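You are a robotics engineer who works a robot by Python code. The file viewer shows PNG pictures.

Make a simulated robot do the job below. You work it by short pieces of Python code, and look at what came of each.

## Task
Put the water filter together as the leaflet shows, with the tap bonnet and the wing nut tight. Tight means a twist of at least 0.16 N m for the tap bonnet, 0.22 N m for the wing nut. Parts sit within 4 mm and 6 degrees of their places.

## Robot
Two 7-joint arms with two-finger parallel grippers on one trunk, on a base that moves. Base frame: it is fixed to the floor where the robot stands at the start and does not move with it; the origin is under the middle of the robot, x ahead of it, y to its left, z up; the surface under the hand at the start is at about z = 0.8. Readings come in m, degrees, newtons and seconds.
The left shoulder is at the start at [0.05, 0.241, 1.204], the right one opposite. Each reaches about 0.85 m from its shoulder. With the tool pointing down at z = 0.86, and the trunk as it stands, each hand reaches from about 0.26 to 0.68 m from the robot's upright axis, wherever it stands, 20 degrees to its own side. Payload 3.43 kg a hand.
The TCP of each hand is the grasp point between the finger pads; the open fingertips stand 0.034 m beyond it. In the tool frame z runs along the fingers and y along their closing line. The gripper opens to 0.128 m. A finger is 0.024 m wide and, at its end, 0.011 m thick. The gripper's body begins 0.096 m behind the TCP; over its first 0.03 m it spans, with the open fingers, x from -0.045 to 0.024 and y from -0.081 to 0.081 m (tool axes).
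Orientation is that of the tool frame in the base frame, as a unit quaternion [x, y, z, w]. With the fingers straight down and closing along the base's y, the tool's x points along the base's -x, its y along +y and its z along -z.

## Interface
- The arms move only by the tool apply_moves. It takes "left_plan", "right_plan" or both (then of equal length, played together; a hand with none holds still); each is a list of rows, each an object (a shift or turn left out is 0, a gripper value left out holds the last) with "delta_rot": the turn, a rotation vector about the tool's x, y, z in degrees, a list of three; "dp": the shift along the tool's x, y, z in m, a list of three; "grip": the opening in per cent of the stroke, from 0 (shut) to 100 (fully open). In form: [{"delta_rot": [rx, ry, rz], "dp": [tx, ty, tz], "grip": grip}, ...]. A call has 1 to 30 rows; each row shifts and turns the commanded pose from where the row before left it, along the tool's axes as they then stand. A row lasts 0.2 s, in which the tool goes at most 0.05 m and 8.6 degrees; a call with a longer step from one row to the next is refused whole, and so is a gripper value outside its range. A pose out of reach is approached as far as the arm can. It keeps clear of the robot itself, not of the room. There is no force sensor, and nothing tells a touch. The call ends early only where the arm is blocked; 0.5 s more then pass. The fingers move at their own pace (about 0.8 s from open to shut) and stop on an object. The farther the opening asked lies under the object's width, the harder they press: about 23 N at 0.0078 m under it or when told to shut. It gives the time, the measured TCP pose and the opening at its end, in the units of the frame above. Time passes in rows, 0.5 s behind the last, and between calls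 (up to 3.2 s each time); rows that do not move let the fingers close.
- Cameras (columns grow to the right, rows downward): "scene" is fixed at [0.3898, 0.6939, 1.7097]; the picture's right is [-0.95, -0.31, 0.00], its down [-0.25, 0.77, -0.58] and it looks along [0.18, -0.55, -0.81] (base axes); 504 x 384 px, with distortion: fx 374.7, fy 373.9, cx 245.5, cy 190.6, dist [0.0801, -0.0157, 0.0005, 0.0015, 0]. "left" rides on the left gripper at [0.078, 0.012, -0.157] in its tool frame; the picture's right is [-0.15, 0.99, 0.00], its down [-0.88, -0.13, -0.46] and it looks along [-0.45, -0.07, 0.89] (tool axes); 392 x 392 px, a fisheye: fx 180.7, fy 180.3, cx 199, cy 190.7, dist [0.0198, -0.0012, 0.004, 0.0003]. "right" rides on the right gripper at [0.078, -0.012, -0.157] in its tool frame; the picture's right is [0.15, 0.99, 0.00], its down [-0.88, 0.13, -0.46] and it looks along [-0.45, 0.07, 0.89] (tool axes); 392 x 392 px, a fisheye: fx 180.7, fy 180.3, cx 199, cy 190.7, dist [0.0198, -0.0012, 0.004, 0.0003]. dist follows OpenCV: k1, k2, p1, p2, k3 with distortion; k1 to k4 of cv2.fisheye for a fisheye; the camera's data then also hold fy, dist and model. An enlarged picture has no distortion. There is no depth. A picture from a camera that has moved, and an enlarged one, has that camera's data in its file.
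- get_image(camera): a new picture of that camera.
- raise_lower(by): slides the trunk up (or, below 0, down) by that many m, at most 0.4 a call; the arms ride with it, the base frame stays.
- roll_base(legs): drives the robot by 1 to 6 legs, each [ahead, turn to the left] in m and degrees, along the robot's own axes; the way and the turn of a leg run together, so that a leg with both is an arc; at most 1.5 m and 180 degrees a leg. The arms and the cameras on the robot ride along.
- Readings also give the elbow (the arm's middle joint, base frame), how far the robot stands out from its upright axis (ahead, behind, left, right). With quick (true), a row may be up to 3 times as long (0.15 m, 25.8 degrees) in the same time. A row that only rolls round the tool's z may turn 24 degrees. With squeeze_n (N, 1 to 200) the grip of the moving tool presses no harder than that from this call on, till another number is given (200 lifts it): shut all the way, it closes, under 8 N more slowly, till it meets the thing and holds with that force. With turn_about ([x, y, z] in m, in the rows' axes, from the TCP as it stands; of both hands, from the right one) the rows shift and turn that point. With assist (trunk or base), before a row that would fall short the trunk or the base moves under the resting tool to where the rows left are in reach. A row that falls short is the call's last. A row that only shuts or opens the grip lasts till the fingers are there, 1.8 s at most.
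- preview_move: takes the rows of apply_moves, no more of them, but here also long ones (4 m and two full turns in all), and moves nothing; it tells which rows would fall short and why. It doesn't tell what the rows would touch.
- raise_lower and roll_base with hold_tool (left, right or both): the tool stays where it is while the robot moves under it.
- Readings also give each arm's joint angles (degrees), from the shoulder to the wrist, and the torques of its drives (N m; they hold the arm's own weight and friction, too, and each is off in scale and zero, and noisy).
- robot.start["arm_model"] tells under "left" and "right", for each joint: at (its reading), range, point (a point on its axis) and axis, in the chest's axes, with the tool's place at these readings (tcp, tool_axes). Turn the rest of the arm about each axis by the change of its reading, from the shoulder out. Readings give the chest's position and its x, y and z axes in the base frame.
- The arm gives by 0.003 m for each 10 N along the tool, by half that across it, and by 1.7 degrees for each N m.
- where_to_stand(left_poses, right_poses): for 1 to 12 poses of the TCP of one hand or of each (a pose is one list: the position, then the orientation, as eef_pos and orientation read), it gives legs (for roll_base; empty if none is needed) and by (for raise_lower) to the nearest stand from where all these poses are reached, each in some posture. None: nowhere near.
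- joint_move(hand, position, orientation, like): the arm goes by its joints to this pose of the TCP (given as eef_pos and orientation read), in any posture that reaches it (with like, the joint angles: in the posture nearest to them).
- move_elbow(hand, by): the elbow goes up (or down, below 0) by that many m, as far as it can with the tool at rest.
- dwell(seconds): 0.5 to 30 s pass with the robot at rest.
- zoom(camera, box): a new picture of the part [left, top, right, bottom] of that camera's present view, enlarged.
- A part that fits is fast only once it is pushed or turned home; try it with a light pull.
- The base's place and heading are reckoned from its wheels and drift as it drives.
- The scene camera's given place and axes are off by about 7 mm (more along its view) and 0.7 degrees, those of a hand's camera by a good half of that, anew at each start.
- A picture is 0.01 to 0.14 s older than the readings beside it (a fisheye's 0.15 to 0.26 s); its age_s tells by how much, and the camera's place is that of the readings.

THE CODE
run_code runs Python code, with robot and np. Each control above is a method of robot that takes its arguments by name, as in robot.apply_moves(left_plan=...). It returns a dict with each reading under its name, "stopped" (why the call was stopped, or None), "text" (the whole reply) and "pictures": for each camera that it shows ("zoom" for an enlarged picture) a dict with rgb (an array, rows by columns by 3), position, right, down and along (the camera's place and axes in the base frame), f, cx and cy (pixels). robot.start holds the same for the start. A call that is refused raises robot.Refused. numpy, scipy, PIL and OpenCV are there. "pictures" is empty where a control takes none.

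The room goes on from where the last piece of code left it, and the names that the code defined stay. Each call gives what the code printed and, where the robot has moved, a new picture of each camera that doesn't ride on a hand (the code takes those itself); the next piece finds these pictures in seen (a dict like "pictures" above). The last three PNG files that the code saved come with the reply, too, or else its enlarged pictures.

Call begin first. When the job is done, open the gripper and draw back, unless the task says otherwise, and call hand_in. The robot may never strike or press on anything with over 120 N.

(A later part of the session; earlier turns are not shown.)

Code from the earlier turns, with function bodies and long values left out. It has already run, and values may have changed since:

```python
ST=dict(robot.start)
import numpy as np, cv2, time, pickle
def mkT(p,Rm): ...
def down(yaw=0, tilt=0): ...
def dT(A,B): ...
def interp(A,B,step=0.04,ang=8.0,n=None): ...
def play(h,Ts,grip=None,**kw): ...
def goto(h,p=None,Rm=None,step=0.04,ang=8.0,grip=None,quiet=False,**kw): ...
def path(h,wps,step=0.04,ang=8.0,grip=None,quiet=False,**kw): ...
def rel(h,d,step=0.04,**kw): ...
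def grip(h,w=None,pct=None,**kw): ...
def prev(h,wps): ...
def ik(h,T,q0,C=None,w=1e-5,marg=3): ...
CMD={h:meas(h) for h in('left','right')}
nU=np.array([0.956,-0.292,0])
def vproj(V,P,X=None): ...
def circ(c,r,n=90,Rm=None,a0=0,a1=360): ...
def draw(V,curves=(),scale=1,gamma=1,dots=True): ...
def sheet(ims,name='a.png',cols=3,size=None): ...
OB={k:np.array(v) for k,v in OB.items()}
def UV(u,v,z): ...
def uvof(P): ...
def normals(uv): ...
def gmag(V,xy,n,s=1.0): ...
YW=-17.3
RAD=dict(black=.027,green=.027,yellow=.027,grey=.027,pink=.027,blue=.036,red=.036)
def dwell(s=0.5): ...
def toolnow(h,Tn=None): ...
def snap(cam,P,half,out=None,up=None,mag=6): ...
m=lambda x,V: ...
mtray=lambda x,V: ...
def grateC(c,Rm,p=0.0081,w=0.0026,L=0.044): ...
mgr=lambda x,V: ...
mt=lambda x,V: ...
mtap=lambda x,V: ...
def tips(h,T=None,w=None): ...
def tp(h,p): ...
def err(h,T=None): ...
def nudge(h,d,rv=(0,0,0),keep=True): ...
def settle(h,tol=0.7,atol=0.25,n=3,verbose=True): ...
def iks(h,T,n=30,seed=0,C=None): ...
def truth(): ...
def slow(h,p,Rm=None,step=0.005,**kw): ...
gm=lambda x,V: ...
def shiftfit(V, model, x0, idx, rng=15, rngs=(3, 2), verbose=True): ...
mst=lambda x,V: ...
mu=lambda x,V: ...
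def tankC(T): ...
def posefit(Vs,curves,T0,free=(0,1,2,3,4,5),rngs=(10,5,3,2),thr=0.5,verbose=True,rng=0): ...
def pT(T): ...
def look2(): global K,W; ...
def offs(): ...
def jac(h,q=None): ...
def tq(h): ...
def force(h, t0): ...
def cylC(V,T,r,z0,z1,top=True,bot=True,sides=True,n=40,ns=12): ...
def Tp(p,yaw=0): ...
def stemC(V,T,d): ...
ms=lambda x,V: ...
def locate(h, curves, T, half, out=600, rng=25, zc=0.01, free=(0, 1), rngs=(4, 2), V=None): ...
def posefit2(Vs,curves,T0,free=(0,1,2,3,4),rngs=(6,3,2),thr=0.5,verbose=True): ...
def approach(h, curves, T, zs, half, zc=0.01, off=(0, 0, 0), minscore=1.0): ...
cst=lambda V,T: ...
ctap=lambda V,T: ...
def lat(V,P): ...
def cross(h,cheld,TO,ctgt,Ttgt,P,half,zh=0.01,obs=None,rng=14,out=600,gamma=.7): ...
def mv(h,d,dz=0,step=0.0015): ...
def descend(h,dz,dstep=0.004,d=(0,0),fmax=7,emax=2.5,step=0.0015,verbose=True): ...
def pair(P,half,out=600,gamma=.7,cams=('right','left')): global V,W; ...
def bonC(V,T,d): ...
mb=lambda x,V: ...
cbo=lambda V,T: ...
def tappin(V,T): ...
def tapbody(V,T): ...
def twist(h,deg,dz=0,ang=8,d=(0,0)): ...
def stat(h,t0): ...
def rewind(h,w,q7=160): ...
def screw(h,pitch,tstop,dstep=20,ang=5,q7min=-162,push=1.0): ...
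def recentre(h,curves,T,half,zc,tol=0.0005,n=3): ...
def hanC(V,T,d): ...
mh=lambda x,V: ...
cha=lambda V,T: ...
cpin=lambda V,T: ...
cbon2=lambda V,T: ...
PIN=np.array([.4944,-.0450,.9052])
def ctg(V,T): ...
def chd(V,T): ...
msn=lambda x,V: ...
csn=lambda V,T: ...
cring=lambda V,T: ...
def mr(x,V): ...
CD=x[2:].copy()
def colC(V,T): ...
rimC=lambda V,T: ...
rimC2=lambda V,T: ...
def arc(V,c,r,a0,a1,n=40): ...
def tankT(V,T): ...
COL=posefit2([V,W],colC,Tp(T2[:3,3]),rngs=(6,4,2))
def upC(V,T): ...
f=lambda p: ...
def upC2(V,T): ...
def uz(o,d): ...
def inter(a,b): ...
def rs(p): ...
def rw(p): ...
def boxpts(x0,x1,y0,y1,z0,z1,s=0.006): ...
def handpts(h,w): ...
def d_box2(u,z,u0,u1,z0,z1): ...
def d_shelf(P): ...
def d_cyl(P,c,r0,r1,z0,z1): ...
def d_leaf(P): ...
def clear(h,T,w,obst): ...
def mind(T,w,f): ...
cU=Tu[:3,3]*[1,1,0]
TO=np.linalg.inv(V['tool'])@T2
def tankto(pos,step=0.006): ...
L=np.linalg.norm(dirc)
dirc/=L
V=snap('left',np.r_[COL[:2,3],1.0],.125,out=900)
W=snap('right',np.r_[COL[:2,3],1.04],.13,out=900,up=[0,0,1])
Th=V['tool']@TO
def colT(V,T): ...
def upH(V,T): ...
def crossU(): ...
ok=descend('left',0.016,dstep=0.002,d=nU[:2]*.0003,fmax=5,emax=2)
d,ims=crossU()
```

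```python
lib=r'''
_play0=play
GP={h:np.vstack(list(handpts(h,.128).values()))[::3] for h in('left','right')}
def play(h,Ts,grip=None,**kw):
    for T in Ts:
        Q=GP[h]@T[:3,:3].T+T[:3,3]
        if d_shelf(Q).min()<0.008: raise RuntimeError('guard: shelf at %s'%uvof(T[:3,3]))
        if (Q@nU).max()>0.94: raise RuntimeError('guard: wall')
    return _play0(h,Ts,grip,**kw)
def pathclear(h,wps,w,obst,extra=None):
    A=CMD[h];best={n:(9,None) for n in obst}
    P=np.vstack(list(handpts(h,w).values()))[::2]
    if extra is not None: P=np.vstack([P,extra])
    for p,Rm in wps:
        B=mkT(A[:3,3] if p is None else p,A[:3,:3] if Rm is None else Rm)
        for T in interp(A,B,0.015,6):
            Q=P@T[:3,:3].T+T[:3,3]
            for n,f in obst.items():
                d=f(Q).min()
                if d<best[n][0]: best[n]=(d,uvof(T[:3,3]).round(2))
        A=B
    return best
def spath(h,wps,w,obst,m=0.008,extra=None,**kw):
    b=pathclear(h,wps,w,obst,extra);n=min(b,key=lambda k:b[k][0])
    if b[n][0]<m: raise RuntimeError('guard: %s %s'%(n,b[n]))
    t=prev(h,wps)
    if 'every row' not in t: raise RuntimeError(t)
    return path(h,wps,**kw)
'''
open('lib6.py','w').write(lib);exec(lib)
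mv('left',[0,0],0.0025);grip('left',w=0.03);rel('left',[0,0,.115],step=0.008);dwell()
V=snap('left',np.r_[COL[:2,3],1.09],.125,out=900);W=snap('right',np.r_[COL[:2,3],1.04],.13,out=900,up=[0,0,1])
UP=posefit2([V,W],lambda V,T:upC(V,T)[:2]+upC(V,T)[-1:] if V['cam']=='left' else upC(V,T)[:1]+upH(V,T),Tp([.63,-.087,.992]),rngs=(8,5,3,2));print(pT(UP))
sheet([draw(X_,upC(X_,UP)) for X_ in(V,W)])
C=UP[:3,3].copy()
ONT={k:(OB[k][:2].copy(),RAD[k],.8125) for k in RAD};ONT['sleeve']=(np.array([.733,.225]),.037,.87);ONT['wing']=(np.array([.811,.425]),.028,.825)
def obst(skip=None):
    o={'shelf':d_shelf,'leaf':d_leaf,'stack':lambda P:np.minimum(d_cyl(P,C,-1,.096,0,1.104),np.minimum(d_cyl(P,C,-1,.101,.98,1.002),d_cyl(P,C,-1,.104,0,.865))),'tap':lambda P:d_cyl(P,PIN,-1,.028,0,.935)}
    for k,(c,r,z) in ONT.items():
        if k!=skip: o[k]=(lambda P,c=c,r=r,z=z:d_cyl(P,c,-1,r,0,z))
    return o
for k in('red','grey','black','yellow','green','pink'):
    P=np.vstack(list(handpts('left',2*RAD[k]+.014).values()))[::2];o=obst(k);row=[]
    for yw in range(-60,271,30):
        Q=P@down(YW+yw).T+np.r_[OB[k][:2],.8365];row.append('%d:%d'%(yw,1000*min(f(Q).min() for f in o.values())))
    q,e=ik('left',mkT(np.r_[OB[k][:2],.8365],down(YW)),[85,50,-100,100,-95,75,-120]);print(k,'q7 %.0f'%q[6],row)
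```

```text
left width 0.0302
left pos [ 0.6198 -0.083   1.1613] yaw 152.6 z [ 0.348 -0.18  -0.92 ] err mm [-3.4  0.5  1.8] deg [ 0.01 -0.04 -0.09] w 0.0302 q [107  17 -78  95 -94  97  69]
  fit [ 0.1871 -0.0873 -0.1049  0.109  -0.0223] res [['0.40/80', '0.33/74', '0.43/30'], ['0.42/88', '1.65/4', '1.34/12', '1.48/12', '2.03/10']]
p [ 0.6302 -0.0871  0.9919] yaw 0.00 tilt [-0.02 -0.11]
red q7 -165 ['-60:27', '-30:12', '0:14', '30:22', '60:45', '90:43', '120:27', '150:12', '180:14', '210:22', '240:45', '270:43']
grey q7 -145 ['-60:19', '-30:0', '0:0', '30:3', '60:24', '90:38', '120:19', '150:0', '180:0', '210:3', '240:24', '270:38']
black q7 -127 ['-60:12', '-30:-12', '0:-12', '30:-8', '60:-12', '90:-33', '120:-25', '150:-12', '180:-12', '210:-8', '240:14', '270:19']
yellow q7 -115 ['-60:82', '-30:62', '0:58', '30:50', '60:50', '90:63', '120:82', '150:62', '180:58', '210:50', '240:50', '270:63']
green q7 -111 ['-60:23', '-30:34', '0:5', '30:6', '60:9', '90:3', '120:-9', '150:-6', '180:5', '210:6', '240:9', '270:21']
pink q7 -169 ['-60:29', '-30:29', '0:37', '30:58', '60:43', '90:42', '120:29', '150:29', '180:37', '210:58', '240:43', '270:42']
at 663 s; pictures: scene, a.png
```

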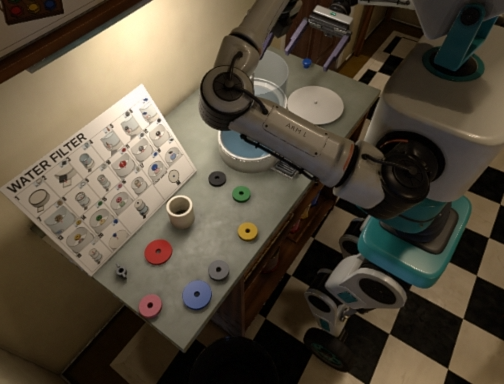

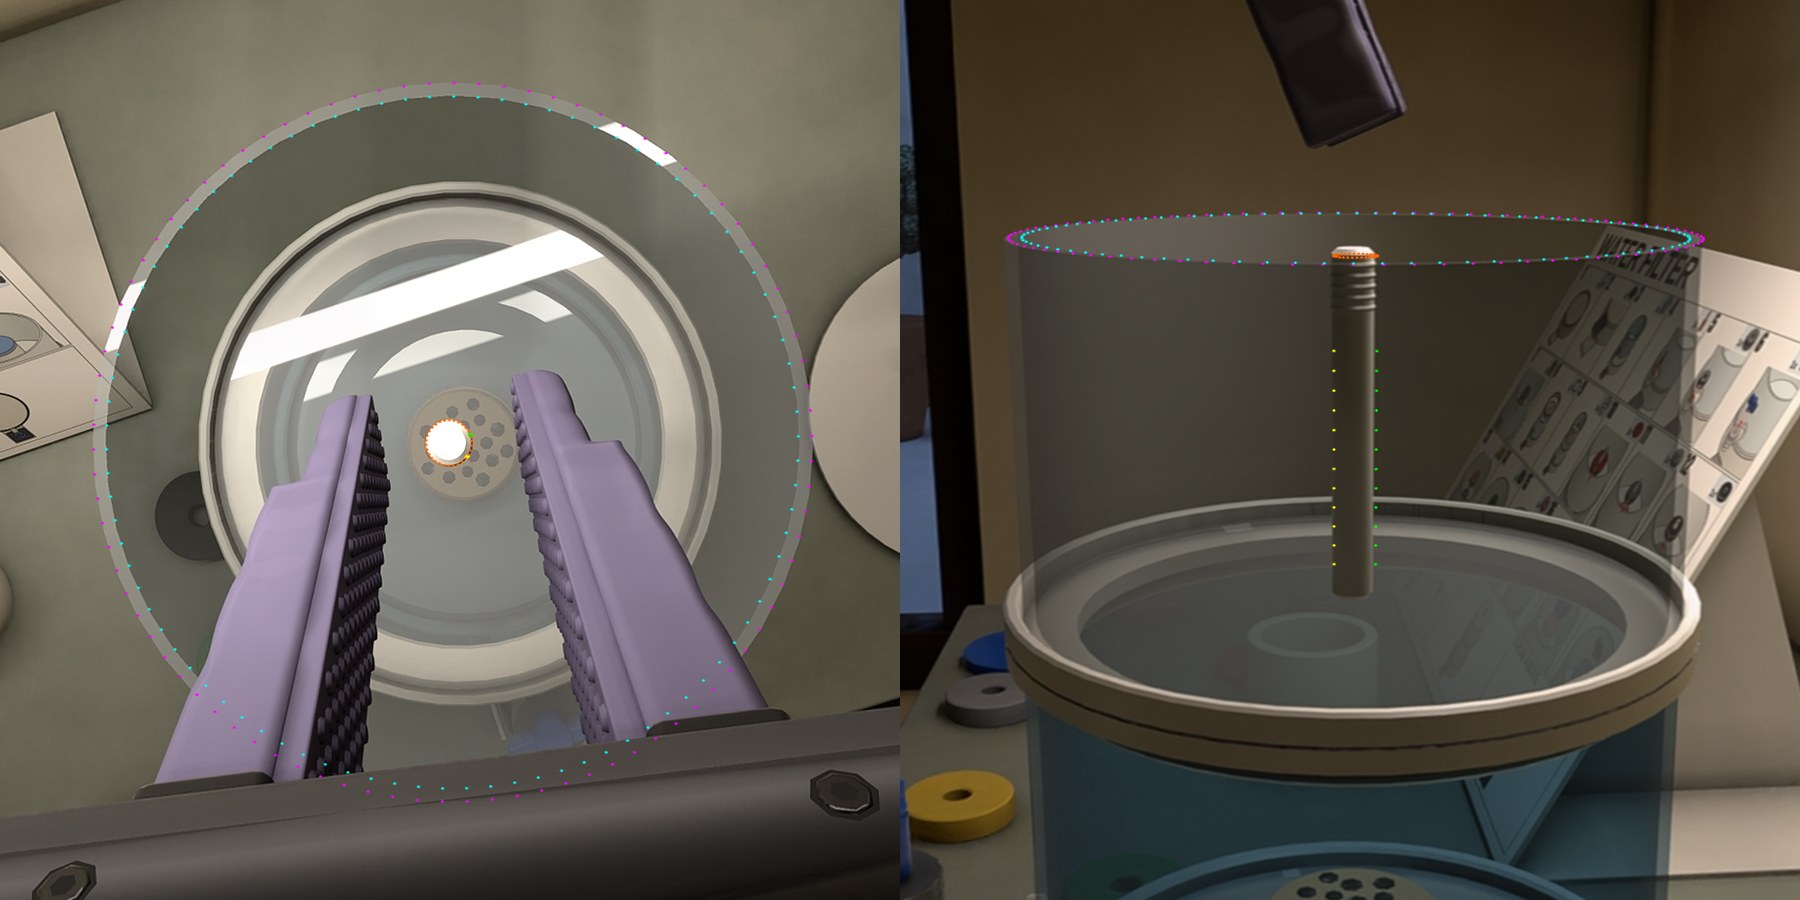

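```python
lib=r'''
def yawwps(p0,p1,y0,y1):
    n=max(1,int(np.ceil(abs(y1-y0)/80)))
    return [(np.asarray(p0)+(np.asarray(p1)-p0)*i/n,down(YW+y0+(y1-y0)*i/n)) for i in range(1,n+1)]
def dC(k):
    def c(V,T):
        f=lambda p:np.asarray(p)@T[:3,:3].T+T[:3,3]
        return [f(circ([0,0,DH[k]],RAD[k],60)),f(circ([0,0,DH[k]],.0068,30))]
    return c
def pickdisc(k,yaw,ztip=0.8025):
    global YL,TO
    w=2*RAD[k]+.014;c=OB[k][:2];o=obst(k)
    u,v,_=uvof(OB[k]);mid=UV(.52,max(.34,min(v,.45)),1.15)
    wps=[(np.r_[CMD['left'][:2,3],max(1.15,CMD['left'][2,3])],None)]+[(UV(.53,.30,1.16),down(YW+YL))]+yawwps(UV(.53,.30,1.16),mid+[0,0,-.05],YL,yaw)+[(UV(min(u,.62),max(v,.31),.98),None),(np.r_[c,.90],None)]
    spath('left',wps,w,o,step=0.03,ang=8,grip=w/.128*100);YL=yaw
    Ts,V,ims,d=approach('left',dC(k),Tp(np.r_[c,.8]),[.875,.852],RAD[k]+.015,zc=DH[k],minscore=1.6)
    mv('left',d*.7,ztip+.034-V['tool'][2,3],step=0.003)
    T2,V,scor=locate('left',dC(k),Ts,RAD[k]+.015,zc=DH[k],rng=20);d=T2[:3,3]-V['tool'][:3,3];print('  part-tool',(d*1000).round(1),'score %.1f'%scor)
    if scor<1.4 or np.linalg.norm(d[:2])>.004: sheet(ims+[V]);raise RuntimeError('not there')
    grip('left',w=2*RAD[k]+.005);grip('left',pct=0);dwell()
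    assert abs(ST['left_width']-2*RAD[k])<.004
    T2,V,scor=locate('left',dC(k),T2,RAD[k]+.015,zc=DH[k],rng=20);TO=np.linalg.inv(V['tool'])@T2
    rel('left',[0,0,.03],step=0.006,quiet=True);dwell()
    Th=toolnow('left')@TO;T3,V,scor=locate('left',dC(k),Th,RAD[k]+.015,zc=DH[k],rng=20);print('  in hand',TO[:3,3],'slip',((T3-Th)[:2,3]*1000).round(2),'score %.1f'%scor)
    ONT.pop(k)
    return draw(V,dC(k)(V,T3),gamma=.7)
def rodT(V,T):
    c=T[:3,3]
    if V['cam']=='left': return [arc(V,c+[0,0,.1104],.0945,-115,115,70),arc(V,c+[0,0,.1104],.091,-115,115,70)]
    return cylC(V,T,.0061,RODLO,.088,top=False,bot=False,ns=20)
def rodview(k,curves=None,r=None,hz=None):
    # offset rod - held part: v from the own camera (rim), u from the side camera
    curves=curves or dC(k);r=r or RAD[k];hz=hz or DH[k]
    Th=toolnow('left')@TO
    V=snap('left',UV(*(uvof(C)+[-.04,0,.11])),.115,out=800,up=[0,0,1],mag=4);Th=V['tool']@TO
    t,_,s=locate(None,rodT,Tp(C),0,V=V,zc=.11,rng=14,rngs=(3,2));d=t[:2,3]-Th[:2,3]
    V2=snap('left',Th[:3,3]+[0,0,hz],r+.012,out=600,up=[0,0,1]);a,_,s2=locate(None,curves,Th,0,V=V2,zc=hz,rng=10,rngs=(3,2));d=t[:2,3]-a[:2,3]
    W=snap('right',np.r_[C[:2],1.09],r+.014,out=600,up=[0,0,1])
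    t2,_,_=locate(None,rodT,Tp(C),0,V=W,zc=.08,rng=25,rngs=(3,2))
    side=lambda V,T:cylC(V,T,r,.0012,hz,top=False,bot=False)
    n=lat(W,C);best=None
    for s_ in np.arange(-4,4.01,.2):
        Tt=a.copy();Tt[:2,3]=t2[:2,3]-n*s_/1000;uv=[vproj(W,c_) for c_ in side(W,Tt)];g=min(gmag(W,u_,normals(u_)).mean() for u_ in uv)+0.3*sum(gmag(W,u_,normals(u_)).mean() for u_ in uv)
        if best is None or g>best[0]: best=(g,s_,Tt)
    print('  rod-part own',(d*1000).round(2),'score %.1f %.1f'%(s,s2),'| along n own %.2f side %.2f'%(d@n*1000,best[1]),'| z %.4f'%Th[2,3],'rod',t[:2,3])
    return d,[draw(V,rodT(V,t),gamma=.8),draw(V2,curves(V2,a),gamma=.7),draw(W,rodT(W,t2)+side(W,best[2]),gamma=.6)]
def torod(k,r=None,**kw):
    global YL
    r=r or RAD[k];Th=toolnow('left')@TO;p0=CMD['left'][:3,3];u,v,_=uvof(p0);zc=1.118+TO[2,3]
    ex=circ(TO[:3,3],r,24)
    wps=[(UV(min(u,.61),max(v,.31),.98),None),(UV(.54,max(.34,min(v,.45)),1.10),None)]
    wps+=yawwps(wps[-1][0],UV(.53,.30,zc+.01),YL,0)+[(np.r_[C[:2],zc+.005],None)]
    spath('left',wps,2*r,obst(),extra=ex,step=0.03,ang=8);YL=0
    Th=toolnow('left')@TO;mv('left',C[:2]-Th[:2,3],1.1015-Th[2,3],step=0.003)
    for i in range(4):
        d,ims=rodview(k,r=r,**kw)
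        if np.linalg.norm(d)<0.0005 or np.linalg.norm(d)>0.006: break
        mv('left',d*.8)
    return d,ims
'''
open('lib7.py','w').write(lib);exec(lib)
DH={k:OB[k][2]-.8 for k in RAD};print(DH);RODLO=.06
YL=170
goto('left',np.r_[C[:2],1.165]-nU*.02,down(YW+YL),step=0.01,ang=4)
im=pickdisc('red',60);sheet([im])
```

```text
{'black': np.float64(0.011410866042226964), 'green': np.float64(0.01141119201968821), 'yellow': np.float64(0.01115505258292182), 'grey': np.float64(0.01108547020699191), 'pink': np.float64(0.011240102389863615), 'blue': np.float64(0.007282049557442161), 'red': np.float64(0.0065180206447059685)}
left pos [ 0.608  -0.0798  1.1651] yaw 152.8 z [ 0.002  0.001 -1.   ] err mm [-3.1  1.4  0.1] deg [ 0.08 -0.14  0.12] w 0.0302 q [112   8 -84  71 -72 105  56]
left pos [0.7459 0.344  0.902 ] yaw 42.6 z [-0.001 -0.003 -1.   ] err mm [-2.7 -0.4  2. ] deg [-0.15  0.06 -0.14] w 0.0859 q [  84   68  -94   83  -91   80 -104]
  z 0.8760 part [0.7484 0.3441 0.8   ] part-tool mm [ 2.6 -0.4] score 3.0
  z 0.8521 part [0.7485 0.3438 0.8   ] part-tool mm [-0.9  0.7] score 2.8
  part-tool [ -0.4  -0.9 -36.4] score 2.8
left width 0.0768
left width 0.0706
  in hand [0.0007 0.0004 0.0364] slip [0.01 0.01] score 2.8
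at 683 s; pictures: scene, a.png
```

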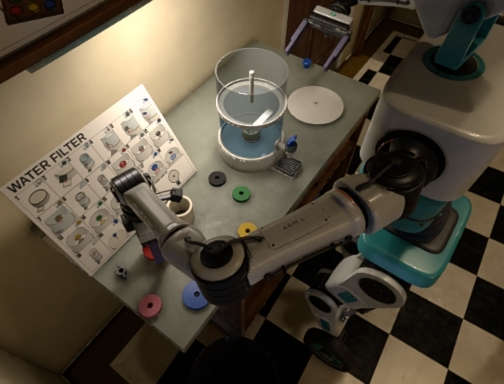

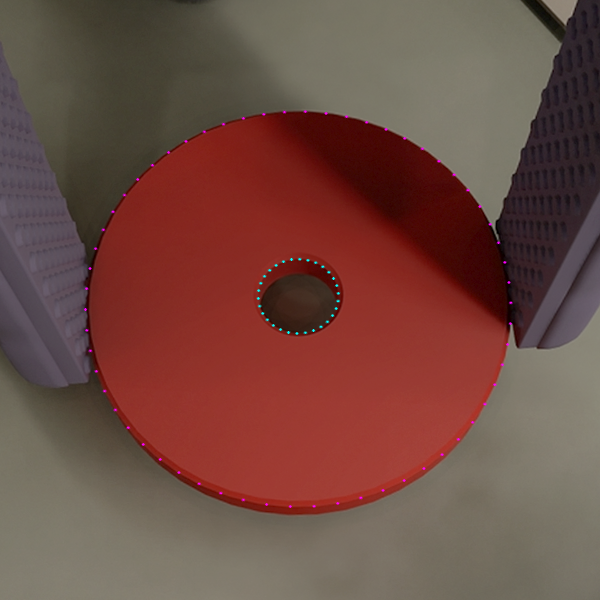

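```python
d,ims=torod('red');sheet(ims,size=600)
```

```text
left pos [ 0.628  -0.0845  1.1578] yaw -17.1 z [ 0.006  0.001 -1.   ] err mm [-2.2  2.6 -1.6] deg [ 0.06 -0.36  0.16] w 0.0706 q [ 114    7  -91   66  -69  101 -119]
  rod-part own [-0.45  3.2 ] score 2.0 3.4 | along n own -1.61 side -0.80 | z 1.1037 rod [ 0.63   -0.0862]
  rod-part own [ 0.29 -0.21] score 1.9 3.4 | along n own 0.35 side 1.20 | z 1.1039 rod [ 0.6299 -0.0861]
at 692 s; pictures: scene, a.png
```

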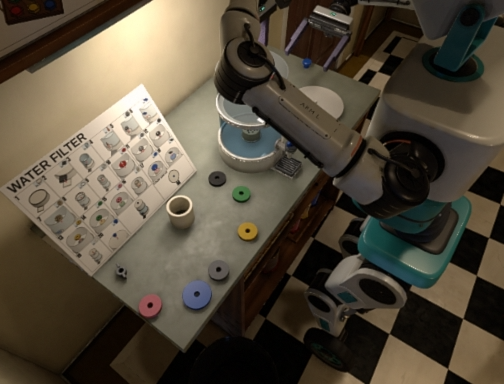

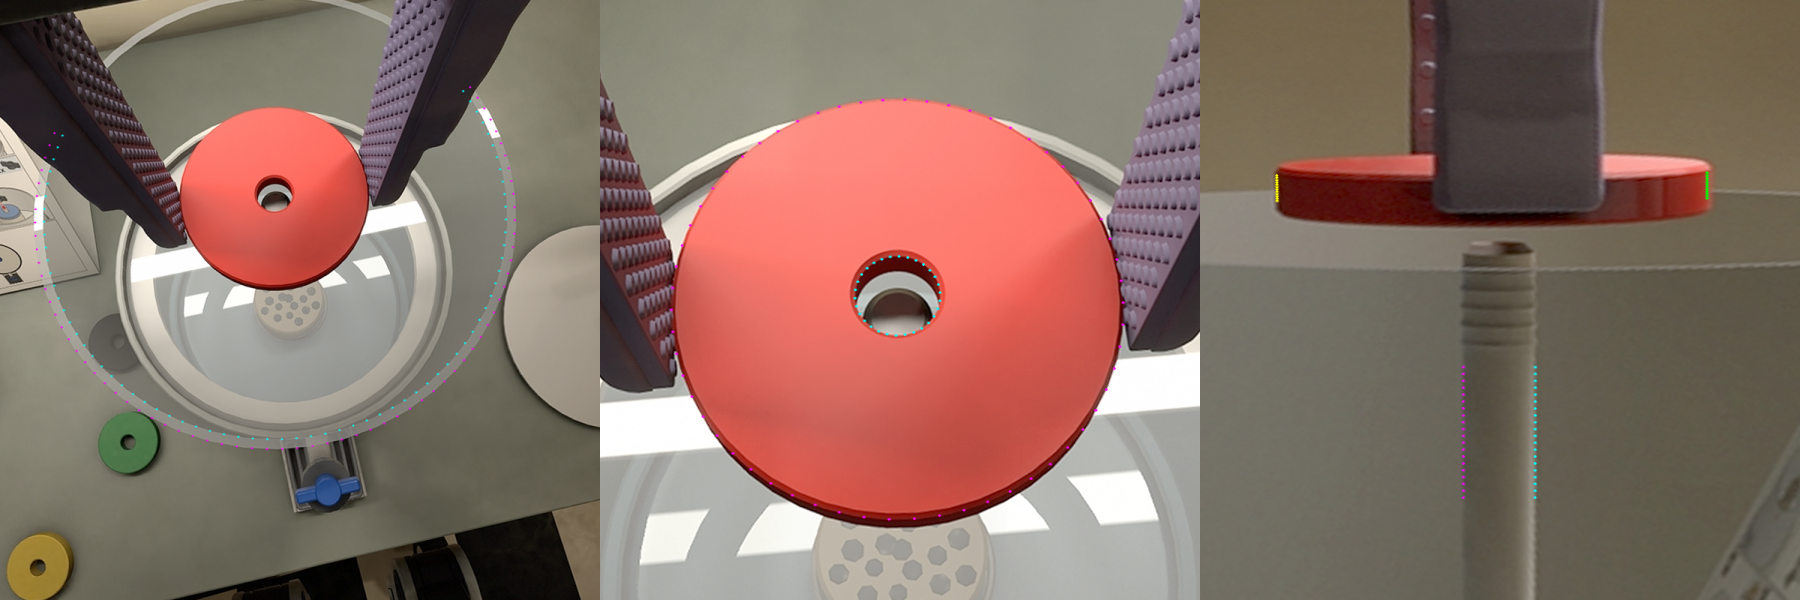

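```python
lib=r'''
def rodtop():
    P=np.r_[C[:2],1.0957];V=snap('left',P,.014,out=300,up=[0,0,1])
    t,_,s=locate(None,lambda V,T:[circ(T[:3,3],.0062,40)],Tp(P),0,V=V,zc=0,rng=45,rngs=(4,2));return t[:3,3],V,s
def slide(zend,d0,track=True,thick=0.012):
    # lower the held part until its underside is 3 mm above zend, then feel for contact
    z=(toolnow('left')@TO)[2,3]
    ok=descend('left',min(z-zend-.003,z-1.0975+thick+.004),dstep=0.004,d=d0,fmax=4,emax=2,step=0.002,verbose=False)
    if not ok: print('BLOCKED early',(toolnow('left')@TO)[:3,3]);return False
    t0=tq('left');e0=err('left')[0][2]
    while True:
        T=toolnow('left');Th=T@TO;d=np.zeros(2);s=0
        if track:
            P,V,s=rodtop();Th=V['tool']@TO;d=(P-Th[:3,3])[:2]
        e=dT(CMD['left'],T)[0];print('  z %.4f rod-part'%Th[2,3],(d*1000).round(1),'s %.1f'%s,'err',e.round(1),'F',force('left',t0).round(1))
        if e[2]-e0>4: print('BLOCKED');return False
        if np.linalg.norm(d)>.003: d=np.zeros(2)
        left=Th[2,3]-zend-.003
        if left<0.002: break
        mv('left',d*.5,-min(left,.016),step=0.003)
    ok=descend('left',0.012,dstep=0.0015,fmax=3,emax=1.8,verbose=False)
    Th=toolnow('left')@TO;print('  contact',not ok,'at z %.4f'%Th[2,3],'expected %.4f'%zend)
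    return (not ok) and abs(Th[2,3]-zend)<.0025
def letgo(w):
    mv('left',[0,0],0.002);grip('left',w=w)
    slow('left',np.r_[CMD['left'][:2,3],1.15],step=0.012,quiet=True);dwell()
def stackpic(z=1.04,half=.075):
    return [draw(snap(c,np.r_[C[:2],z],half,out=600,up=[0,0,1]),gamma=.7) for c in('left','right')]
'''
open('lib8.py','w').write(lib);exec(lib)
ok=slide(0.996,nU[:2]*.0006,thick=.007);print(ok)
if ok: ZS=(toolnow('left')@TO)[2,3];letgo(.084)
sheet(stackpic())
```

```text
z 1.0871 rod-part [0.2 0.3] s 5.0 err [-1.9  0.3  1.3] F [-0. -0. -0.]
  z 1.0696 rod-part [-0.6  0.1] s 3.7 err [-0.8  0.4 -0.1] F [ 0.4  0.6 -0.1]
  z 1.0544 rod-part [ 1.1 -0.4] s 3.9 err [-2.3  0.7  0.6] F [ 0.9  0.4 -0.9]
  z 1.0387 rod-part [1.1 0.5] s 3.3 err [-2.9 -0.2  1. ] F [ 2.4  0.6 -0.8]
  z 1.0224 rod-part [-0.5 -0.3] s 2.7 err [-1.2 -0.   0.7] F [ 0.2 -0.1 -1.3]
  z 1.0063 rod-part [-3.3  1. ] s 1.9 err [-0.3  0.3  0.5] F [ 0.9  0.9 -0.4]
  z 0.9988 rod-part [ 0.4 -0.3] s 2.9 err [-2.   0.5  0.3] F [ 2.   0.1 -0.9]
  contact True at z 0.9970 expected 0.9960
True
left width 0.0843
at 717 s; pictures: scene, a.png
```

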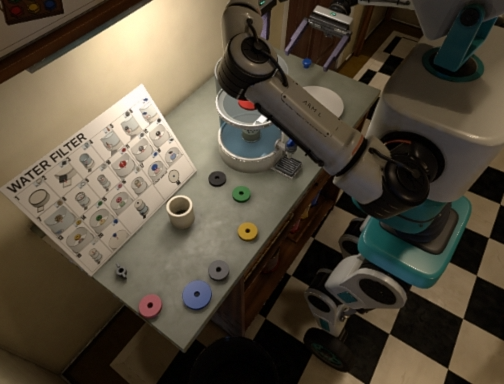

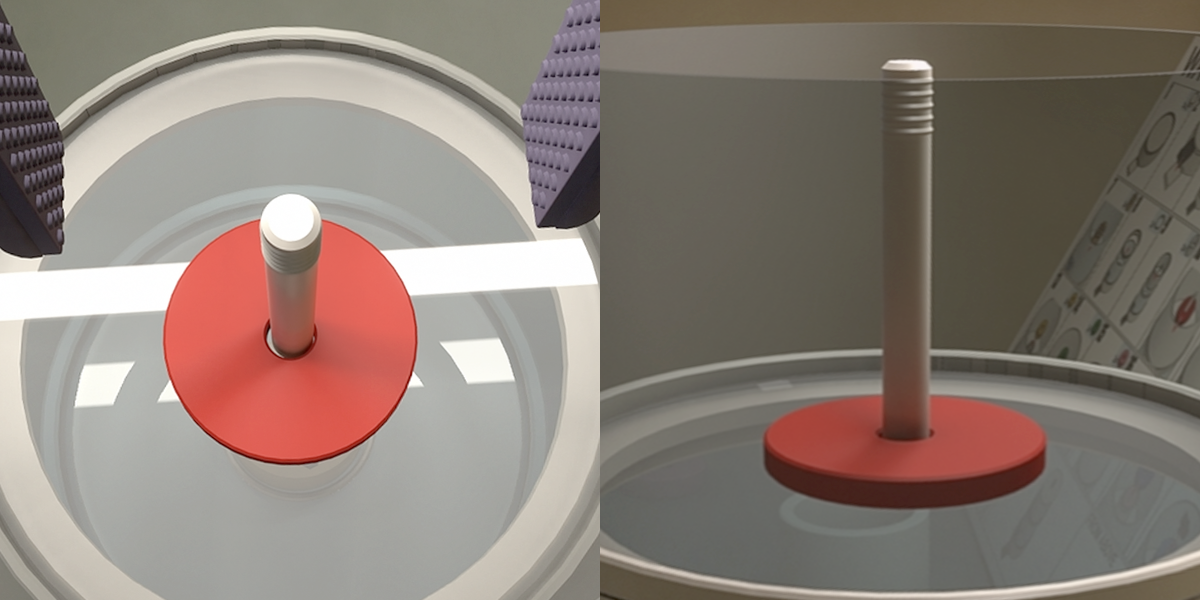

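```python
def dodisc(k,yaw,zend):
    im=pickdisc(k,yaw)
    d,ims=torod(k)
    if np.linalg.norm(d)>.001: sheet(ims,size=600);raise RuntimeError('not centred')
    sheet(ims,'b.png',size=600)
    ok=slide(zend,d*.7+nU[:2]*.0003);print(ok)
    z=(toolnow('left')@TO)[2,3]
    if ok: letgo(2*RAD[k]+.012)
    sheet([im]+stackpic());return ok,z
ok,z=dodisc('grey',80,1.004)
```

```text
left pos [0.5773 0.3447 0.9025] yaw 62.5 z [-0.005  0.004 -1.   ] err mm [0.5 0.1 2.5] deg [ 0.23  0.28 -0.18] w 0.0682 q [  98   92 -111  125  -98   80  -67]
  z 0.8757 part [0.5771 0.3448 0.8   ] part-tool mm [0.5 1.4] score 2.8
  z 0.8520 part [0.5767 0.3444 0.8   ] part-tool mm [ 0.5 -0.9] score 2.6
  part-tool [ -0.1   0.3 -37.2] score 2.7
left width 0.0589
left width 0.0521
  in hand [-0.0001  0.0003  0.0371] slip [0.03 0.  ] score 2.4
left pos [ 0.6292 -0.0864  1.1624] yaw -17.1 z [ 0.002  0.002 -1.   ] err mm [-1.   0.7  2.3] deg [ 0.1  -0.13  0.16] w 0.0521 q [ 114    6  -90   65  -69  102 -119]
  rod-part own [1.35 1.02] score 2.1 3.3 | along n own 0.87 side 1.60 | z 1.1010 rod [ 0.6314 -0.0865]
  rod-part own [0.08 0.06] score 2.1 3.1 | along n own 0.05 side 1.00 | z 1.1006 rod [ 0.6312 -0.087 ]
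  z 1.0813 rod-part [ 0.5 -0. ] s 3.2 err [-1.2  0.1  0.9] F [-0. -0. -0.]
  z 1.0647 rod-part [-0.7 -0.4] s 2.5 err [-0.4  0.   0.4] F [0.1 1.1 0.1]
  z 1.0485 rod-part [ 0.8 -0.1] s 2.7 err [-1.3  0.4  0.1] F [ 0.4  0.7 -0.2]
  z 1.0336 rod-part [ 0.7 -0.6] s 2.9 err [-1.8  0.2  1.3] F [ 0.9  1.4 -0.3]
  z 1.0170 rod-part [-0.2 -0.7] s 2.3 err [-1.1  0.7  0.7] F [ 1.1  1.4 -0.6]
  z 1.0063 rod-part [-5.   2.4] s 1.8 err [-0.7  0.6 -0. ] F [ 1.2  0.2 -1.2]
  contact True at z 1.0042 expected 1.0040
True
left width 0.0658
at 767 s; pictures: scene, b.png, a.png
```

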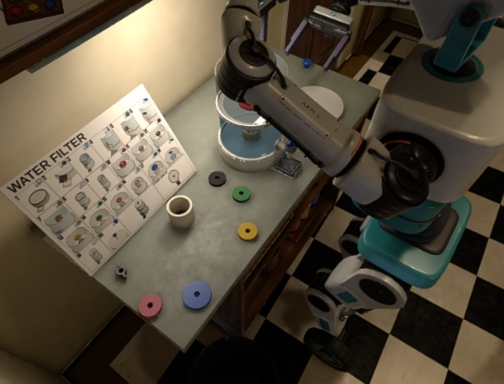

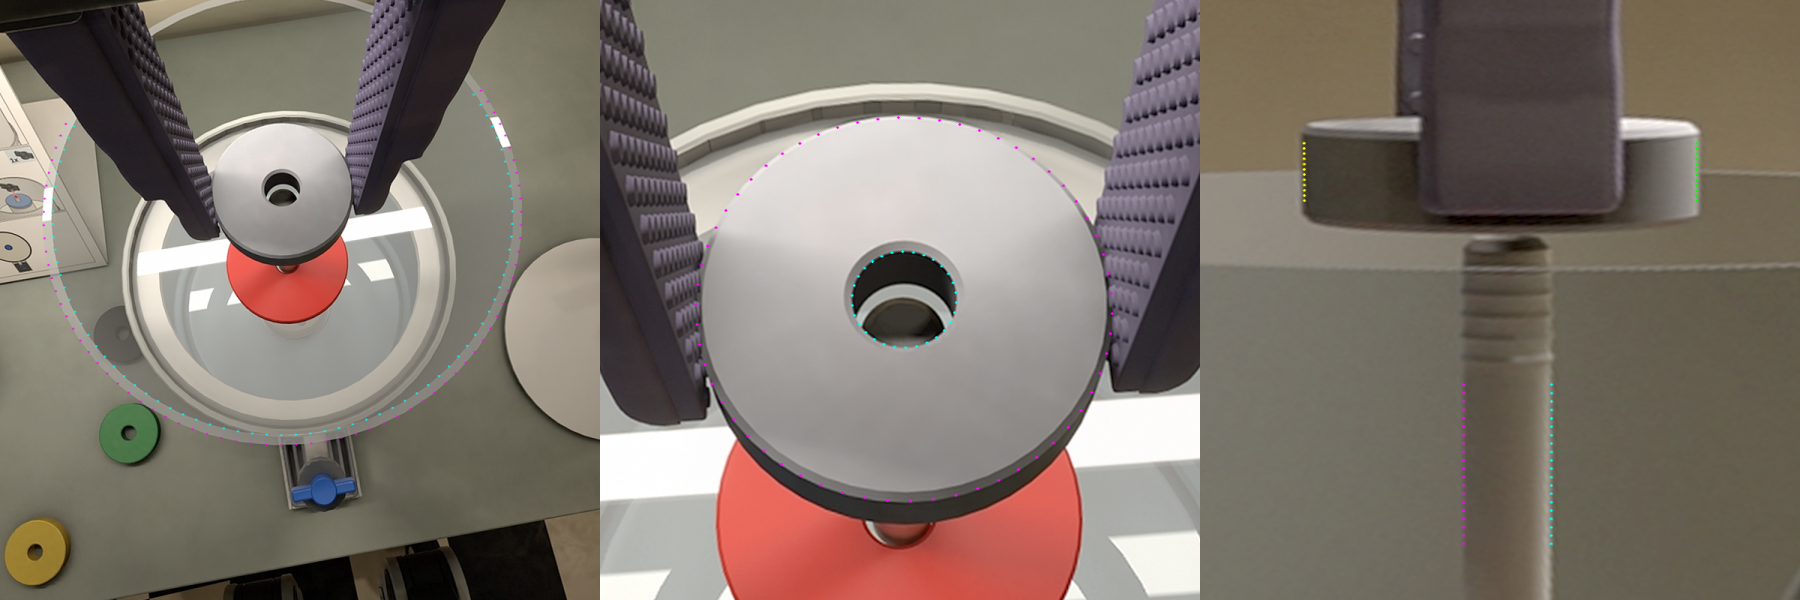

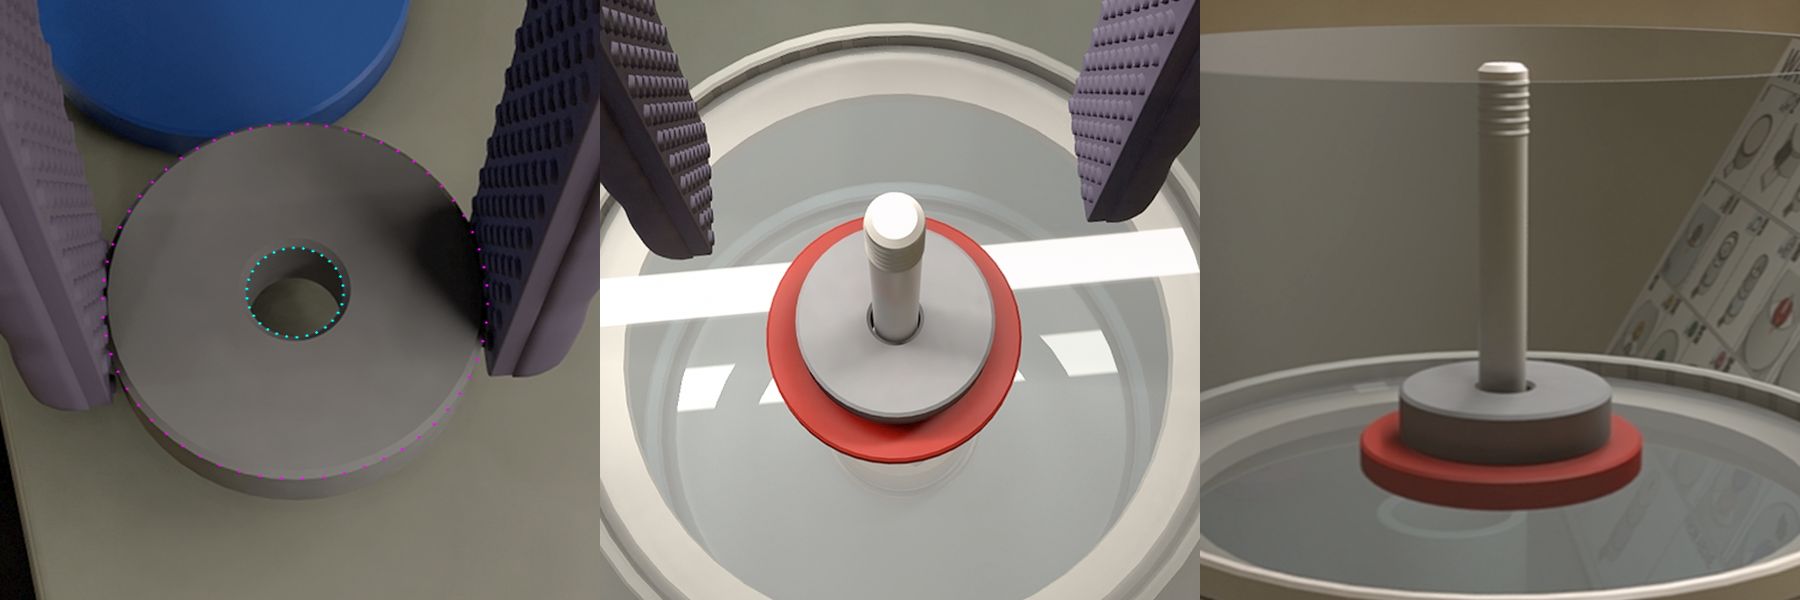

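```python
def dodisc(k,yaw,zend):
    im=pickdisc(k,yaw)
    d,ims=torod(k)
    if np.linalg.norm(d)>.001: sheet(ims,size=600);raise RuntimeError('not centred')
    ok=slide(zend,d*.7+nU[:2]*.0007);print(ok)
    z=(toolnow('left')@TO)[2,3]
    if ok: letgo(2*RAD[k]+.012)
    sheet([ims[2]]+stackpic());return ok,z
ok,z=dodisc('black',265,1.016)
```

```text
left pos [0.6879 0.0669 0.8979] yaw -112.4 z [-0.001  0.004 -1.   ] err mm [ 1.1 -1.2 -2.1] deg [ 0.25  0.03 -0.13] w 0.0678 q [ 107   28 -127   89  -73   62  137]
  z 0.8745 part [0.6869 0.067  0.8   ] part-tool mm [ 0.6 -0.1] score 3.0
  z 0.8516 part [0.6875 0.0667 0.8   ] part-tool mm [ 0.4 -0.2] score 2.9
  part-tool [ -0.2  -0.5 -35.5] score 2.8
left width 0.0589
left width 0.0529
  in hand [-0.0006  0.0003  0.0354] slip [ 0.   -0.02] score 2.6
left pos [ 0.6305 -0.0867  1.1572] yaw -17.2 z [ 0.002 -0.    -1.   ] err mm [ 0.3  0.4 -1.2] deg [-0.02 -0.11  0.05] w 0.0529 q [ 114    7  -91   65  -69  101 -119]
  rod-part own [ 0.52 -0.43] score 2.0 3.2 | along n own 0.65 side 1.40 | z 1.1033 rod [ 0.6312 -0.0863]
  rod-part own [ 0.53 -0.43] score 2.0 3.2 | along n own 0.65 side 1.40 | z 1.1034 rod [ 0.6312 -0.0863]
  rod-part own [ 0.56 -0.39] score 1.9 3.3 | along n own 0.66 side 1.40 | z 1.1034 rod [ 0.6312 -0.0863]
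  rod-part own [-0.69  0.32] score 2.0 3.1 | along n own -0.76 side 0.00 | z 1.1024 rod [ 0.6312 -0.087 ]
  z 1.0819 rod-part [0.  0.1] s 4.1 err [-0.3  2.1 -0.5] F [-0. -0. -0.]
  z 1.0649 rod-part [0.2 0.6] s 3.3 err [-0.3  0.1 -1.5] F [ 0.3 -1.  -0.8]
  z 1.0494 rod-part [0.3 0.1] s 3.2 err [-0.4  0.9 -1. ] F [ 0.7 -1.9 -1.4]
  z 1.0322 rod-part [ 0.2 -0. ] s 2.6 err [-1.1  0.8 -2.2] F [ 1.2 -1.5 -1.8]
  z 1.0190 rod-part [-0.6 -0.5] s 2.2 err [-0.5  1.1 -2.1] F [ 1.6 -2.2 -1.7]
  contact True at z 1.0155 expected 1.0160
True
left width 0.0661
at 830 s; pictures: scene, a.png
```

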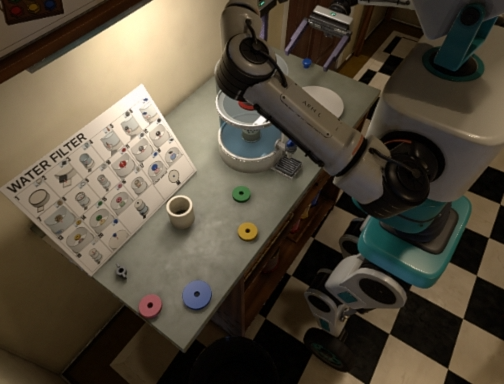

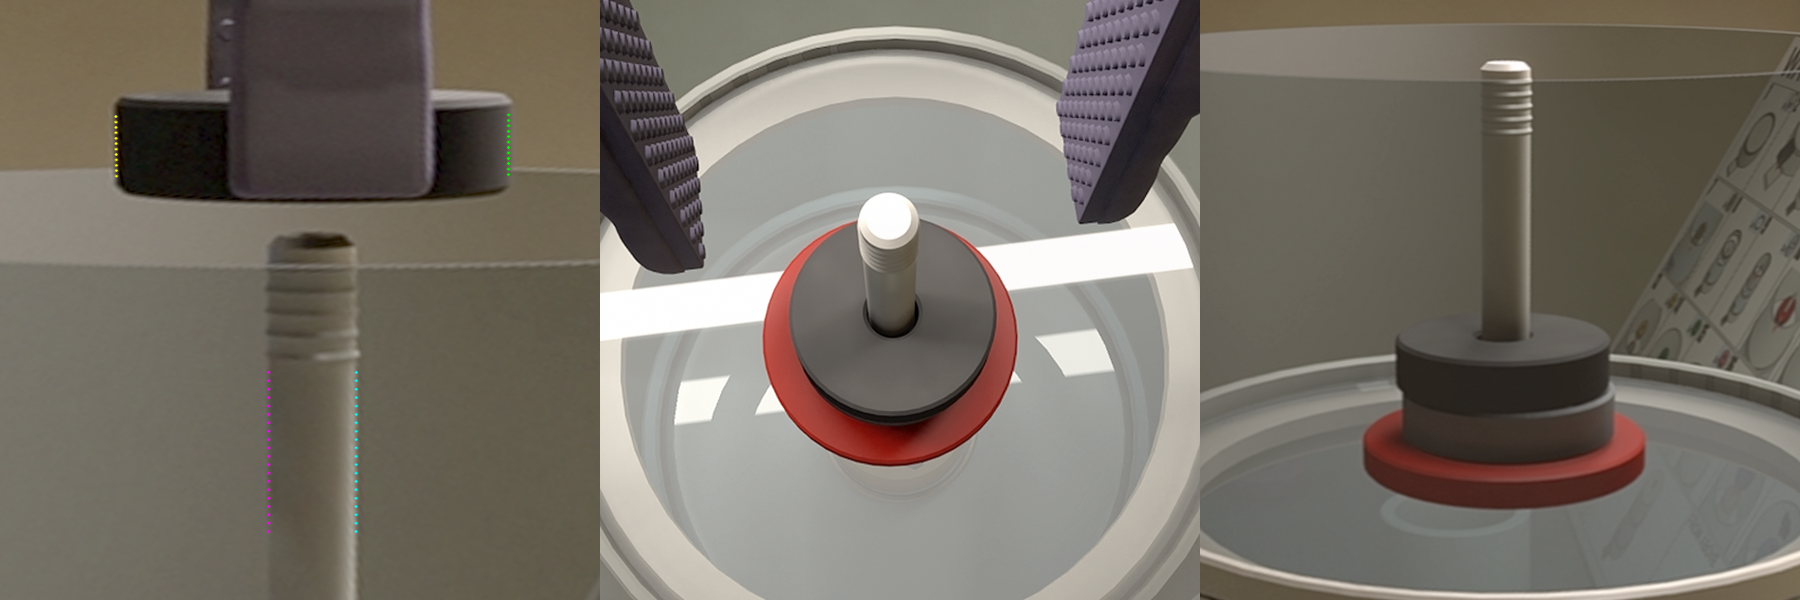

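```python
import inspect
print(dodisc('yellow',60,1.028))
```

```text
left pos [0.5402 0.2118 0.901 ] yaw 42.7 z [-0.001  0.002 -1.   ] err mm [-1.  -1.8  1. ] deg [0.11 0.04 0.01] w 0.0679 q [  98   69 -114  133  -99   76  -55]
  z 0.8756 part [0.5419 0.2133 0.8   ] part-tool mm [ 1.8 -0.3] score 2.9
  z 0.8521 part [0.5416 0.2133 0.8   ] part-tool mm [-0.9 -0.8] score 2.9
  part-tool [ -0.   -0.6 -36.4] score 2.8
left width 0.0593
left width 0.0508
  in hand [0.0005 0.0004 0.0363] slip [-0.02 -0.04] score 2.3
left pos [ 0.6297 -0.0848  1.1594] yaw -17.1 z [ 0.001  0.004 -1.   ] err mm [-0.5  2.3  0.1] deg [ 0.23 -0.03  0.16] w 0.0508 q [ 114    7  -91   65  -69  102 -119]
  rod-part own [1.39 0.29] score 2.1 3.4 | along n own 1.19 side 2.00 | z 1.1021 rod [ 0.6304 -0.0867]
  rod-part own [0.47 0.03] score 2.0 3.4 | along n own 0.43 side 1.80 | z 1.1022 rod [ 0.6306 -0.0869]
  z 1.0822 rod-part [-0.1  0.6] s 4.3 err [-0.8  0.6  0.8] F [-0. -0. -0.]
  z 1.0643 rod-part [-0.3  0.3] s 2.7 err [-0.8  0.5 -1. ] F [ 0.6 -0.5 -0.5]
  z 1.0477 rod-part [-1.   0.2] s 2.6 err [-0.1  0.9 -1.6] F [ 0.7 -0.  -1. ]
  z 1.0333 rod-part [ 0.8 -0.5] s 2.8 err [-0.5  1.5 -0. ] F [ 0.5  1.3 -0.2]
  z 1.0310 rod-part [-0.1  0.3] s 2.6 err [ 0.   0.9 -0. ] F [ 0.4 -0.5 -0.8]
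  contact True at z 1.0305 expected 1.0280
False
(np.False_, np.float64(1.030530545066417))
at 871 s; pictures: scene, a.png
```

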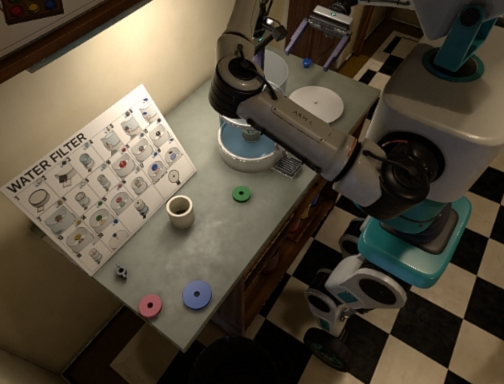

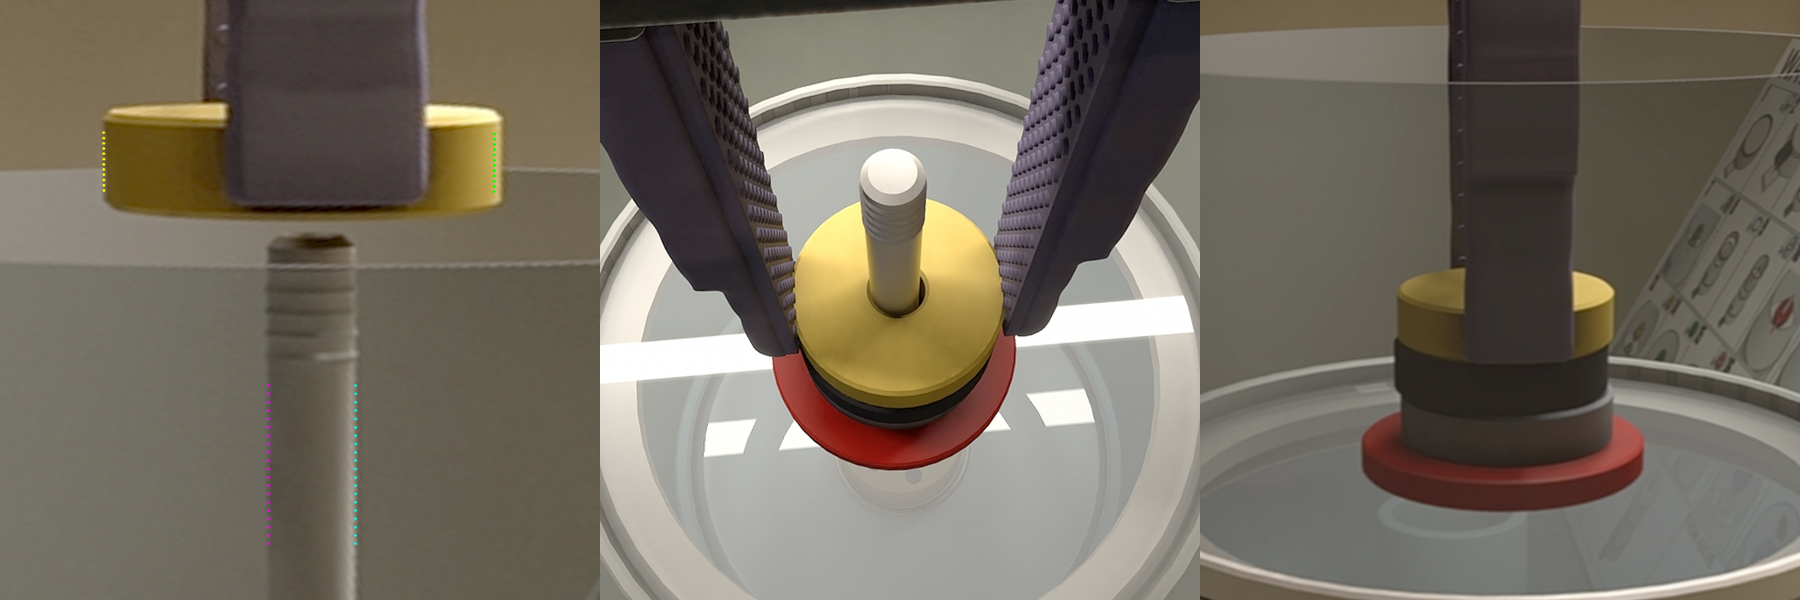

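```python
print(err('left'), force('left') if callable(force) else '')
ims=stackpic(1.025,.04)
sheet(ims,size=850)
```

```text
Traceback (most recent call last):
  File "code113", line 1, in <module>
    print(err('left'), force('left') if callable(force) else '')
                       ~~~~~^^^^^^^^
TypeError: force() missing 1 required positional argument: 't0'
at 871 s; pictures: none, as the robot has not moved
```

```python
print(err('left'))
ims=stackpic(1.025,.04)
sheet(ims,size=850)
```

```text
(array([-0.2722,  0.7785,  2.5063]), array([0.0539, 0.0128, 0.2142]))
at 871 s; pictures: a.png
```

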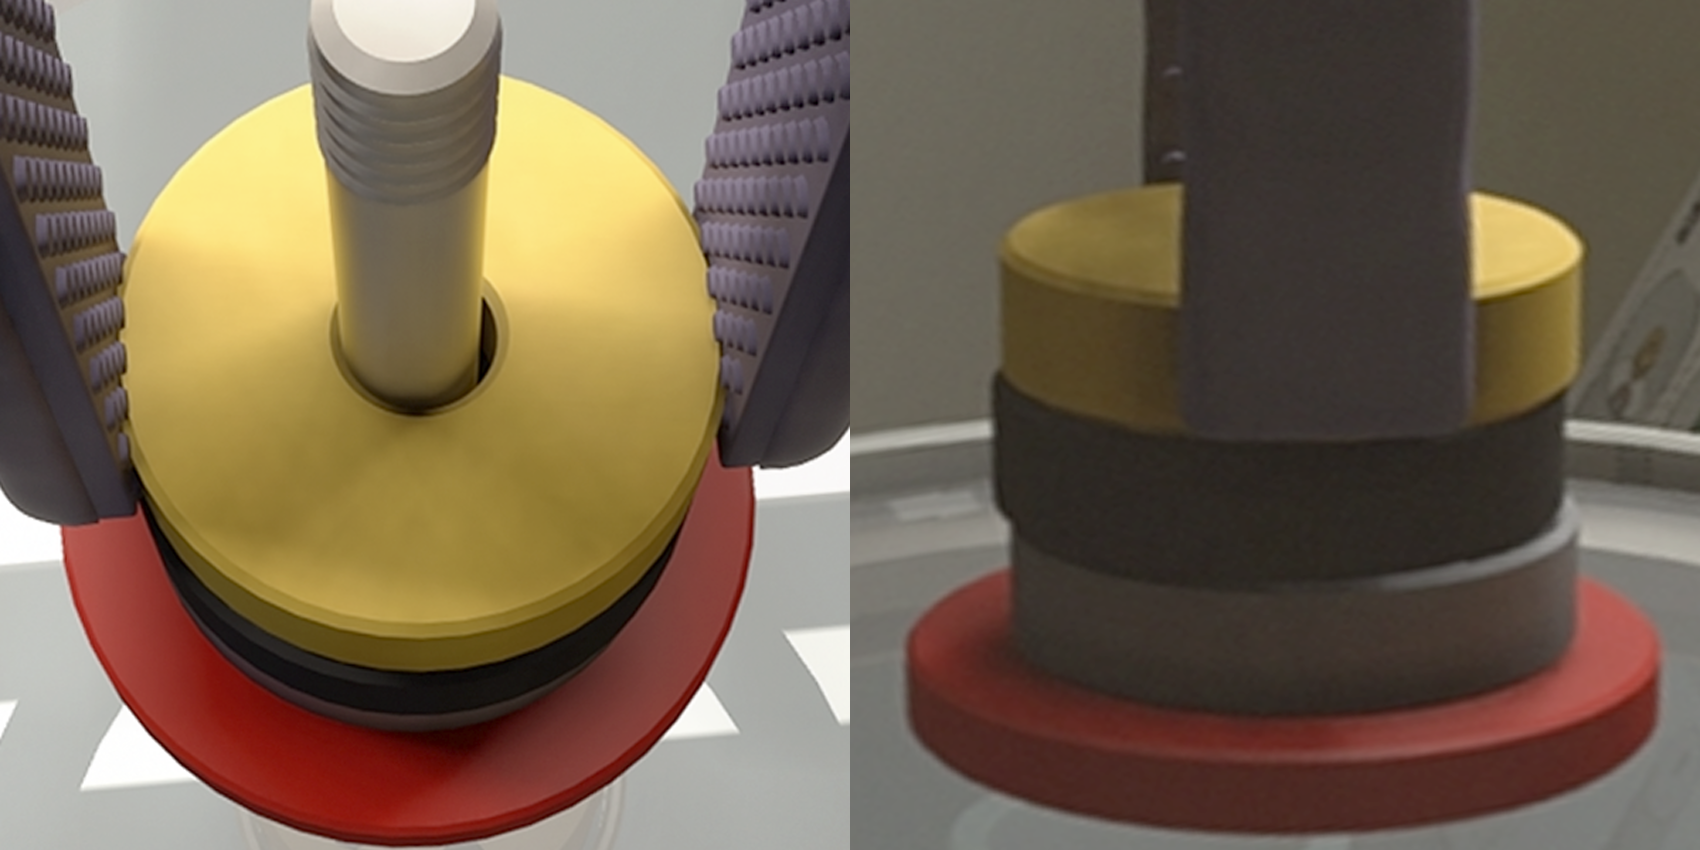

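```python
letgo(2*RAD['yellow']+.012)
ims=stackpic(1.03,.05)
sheet(ims,size=850)
```

```text
left width 0.0657
at 875 s; pictures: scene, a.png
```

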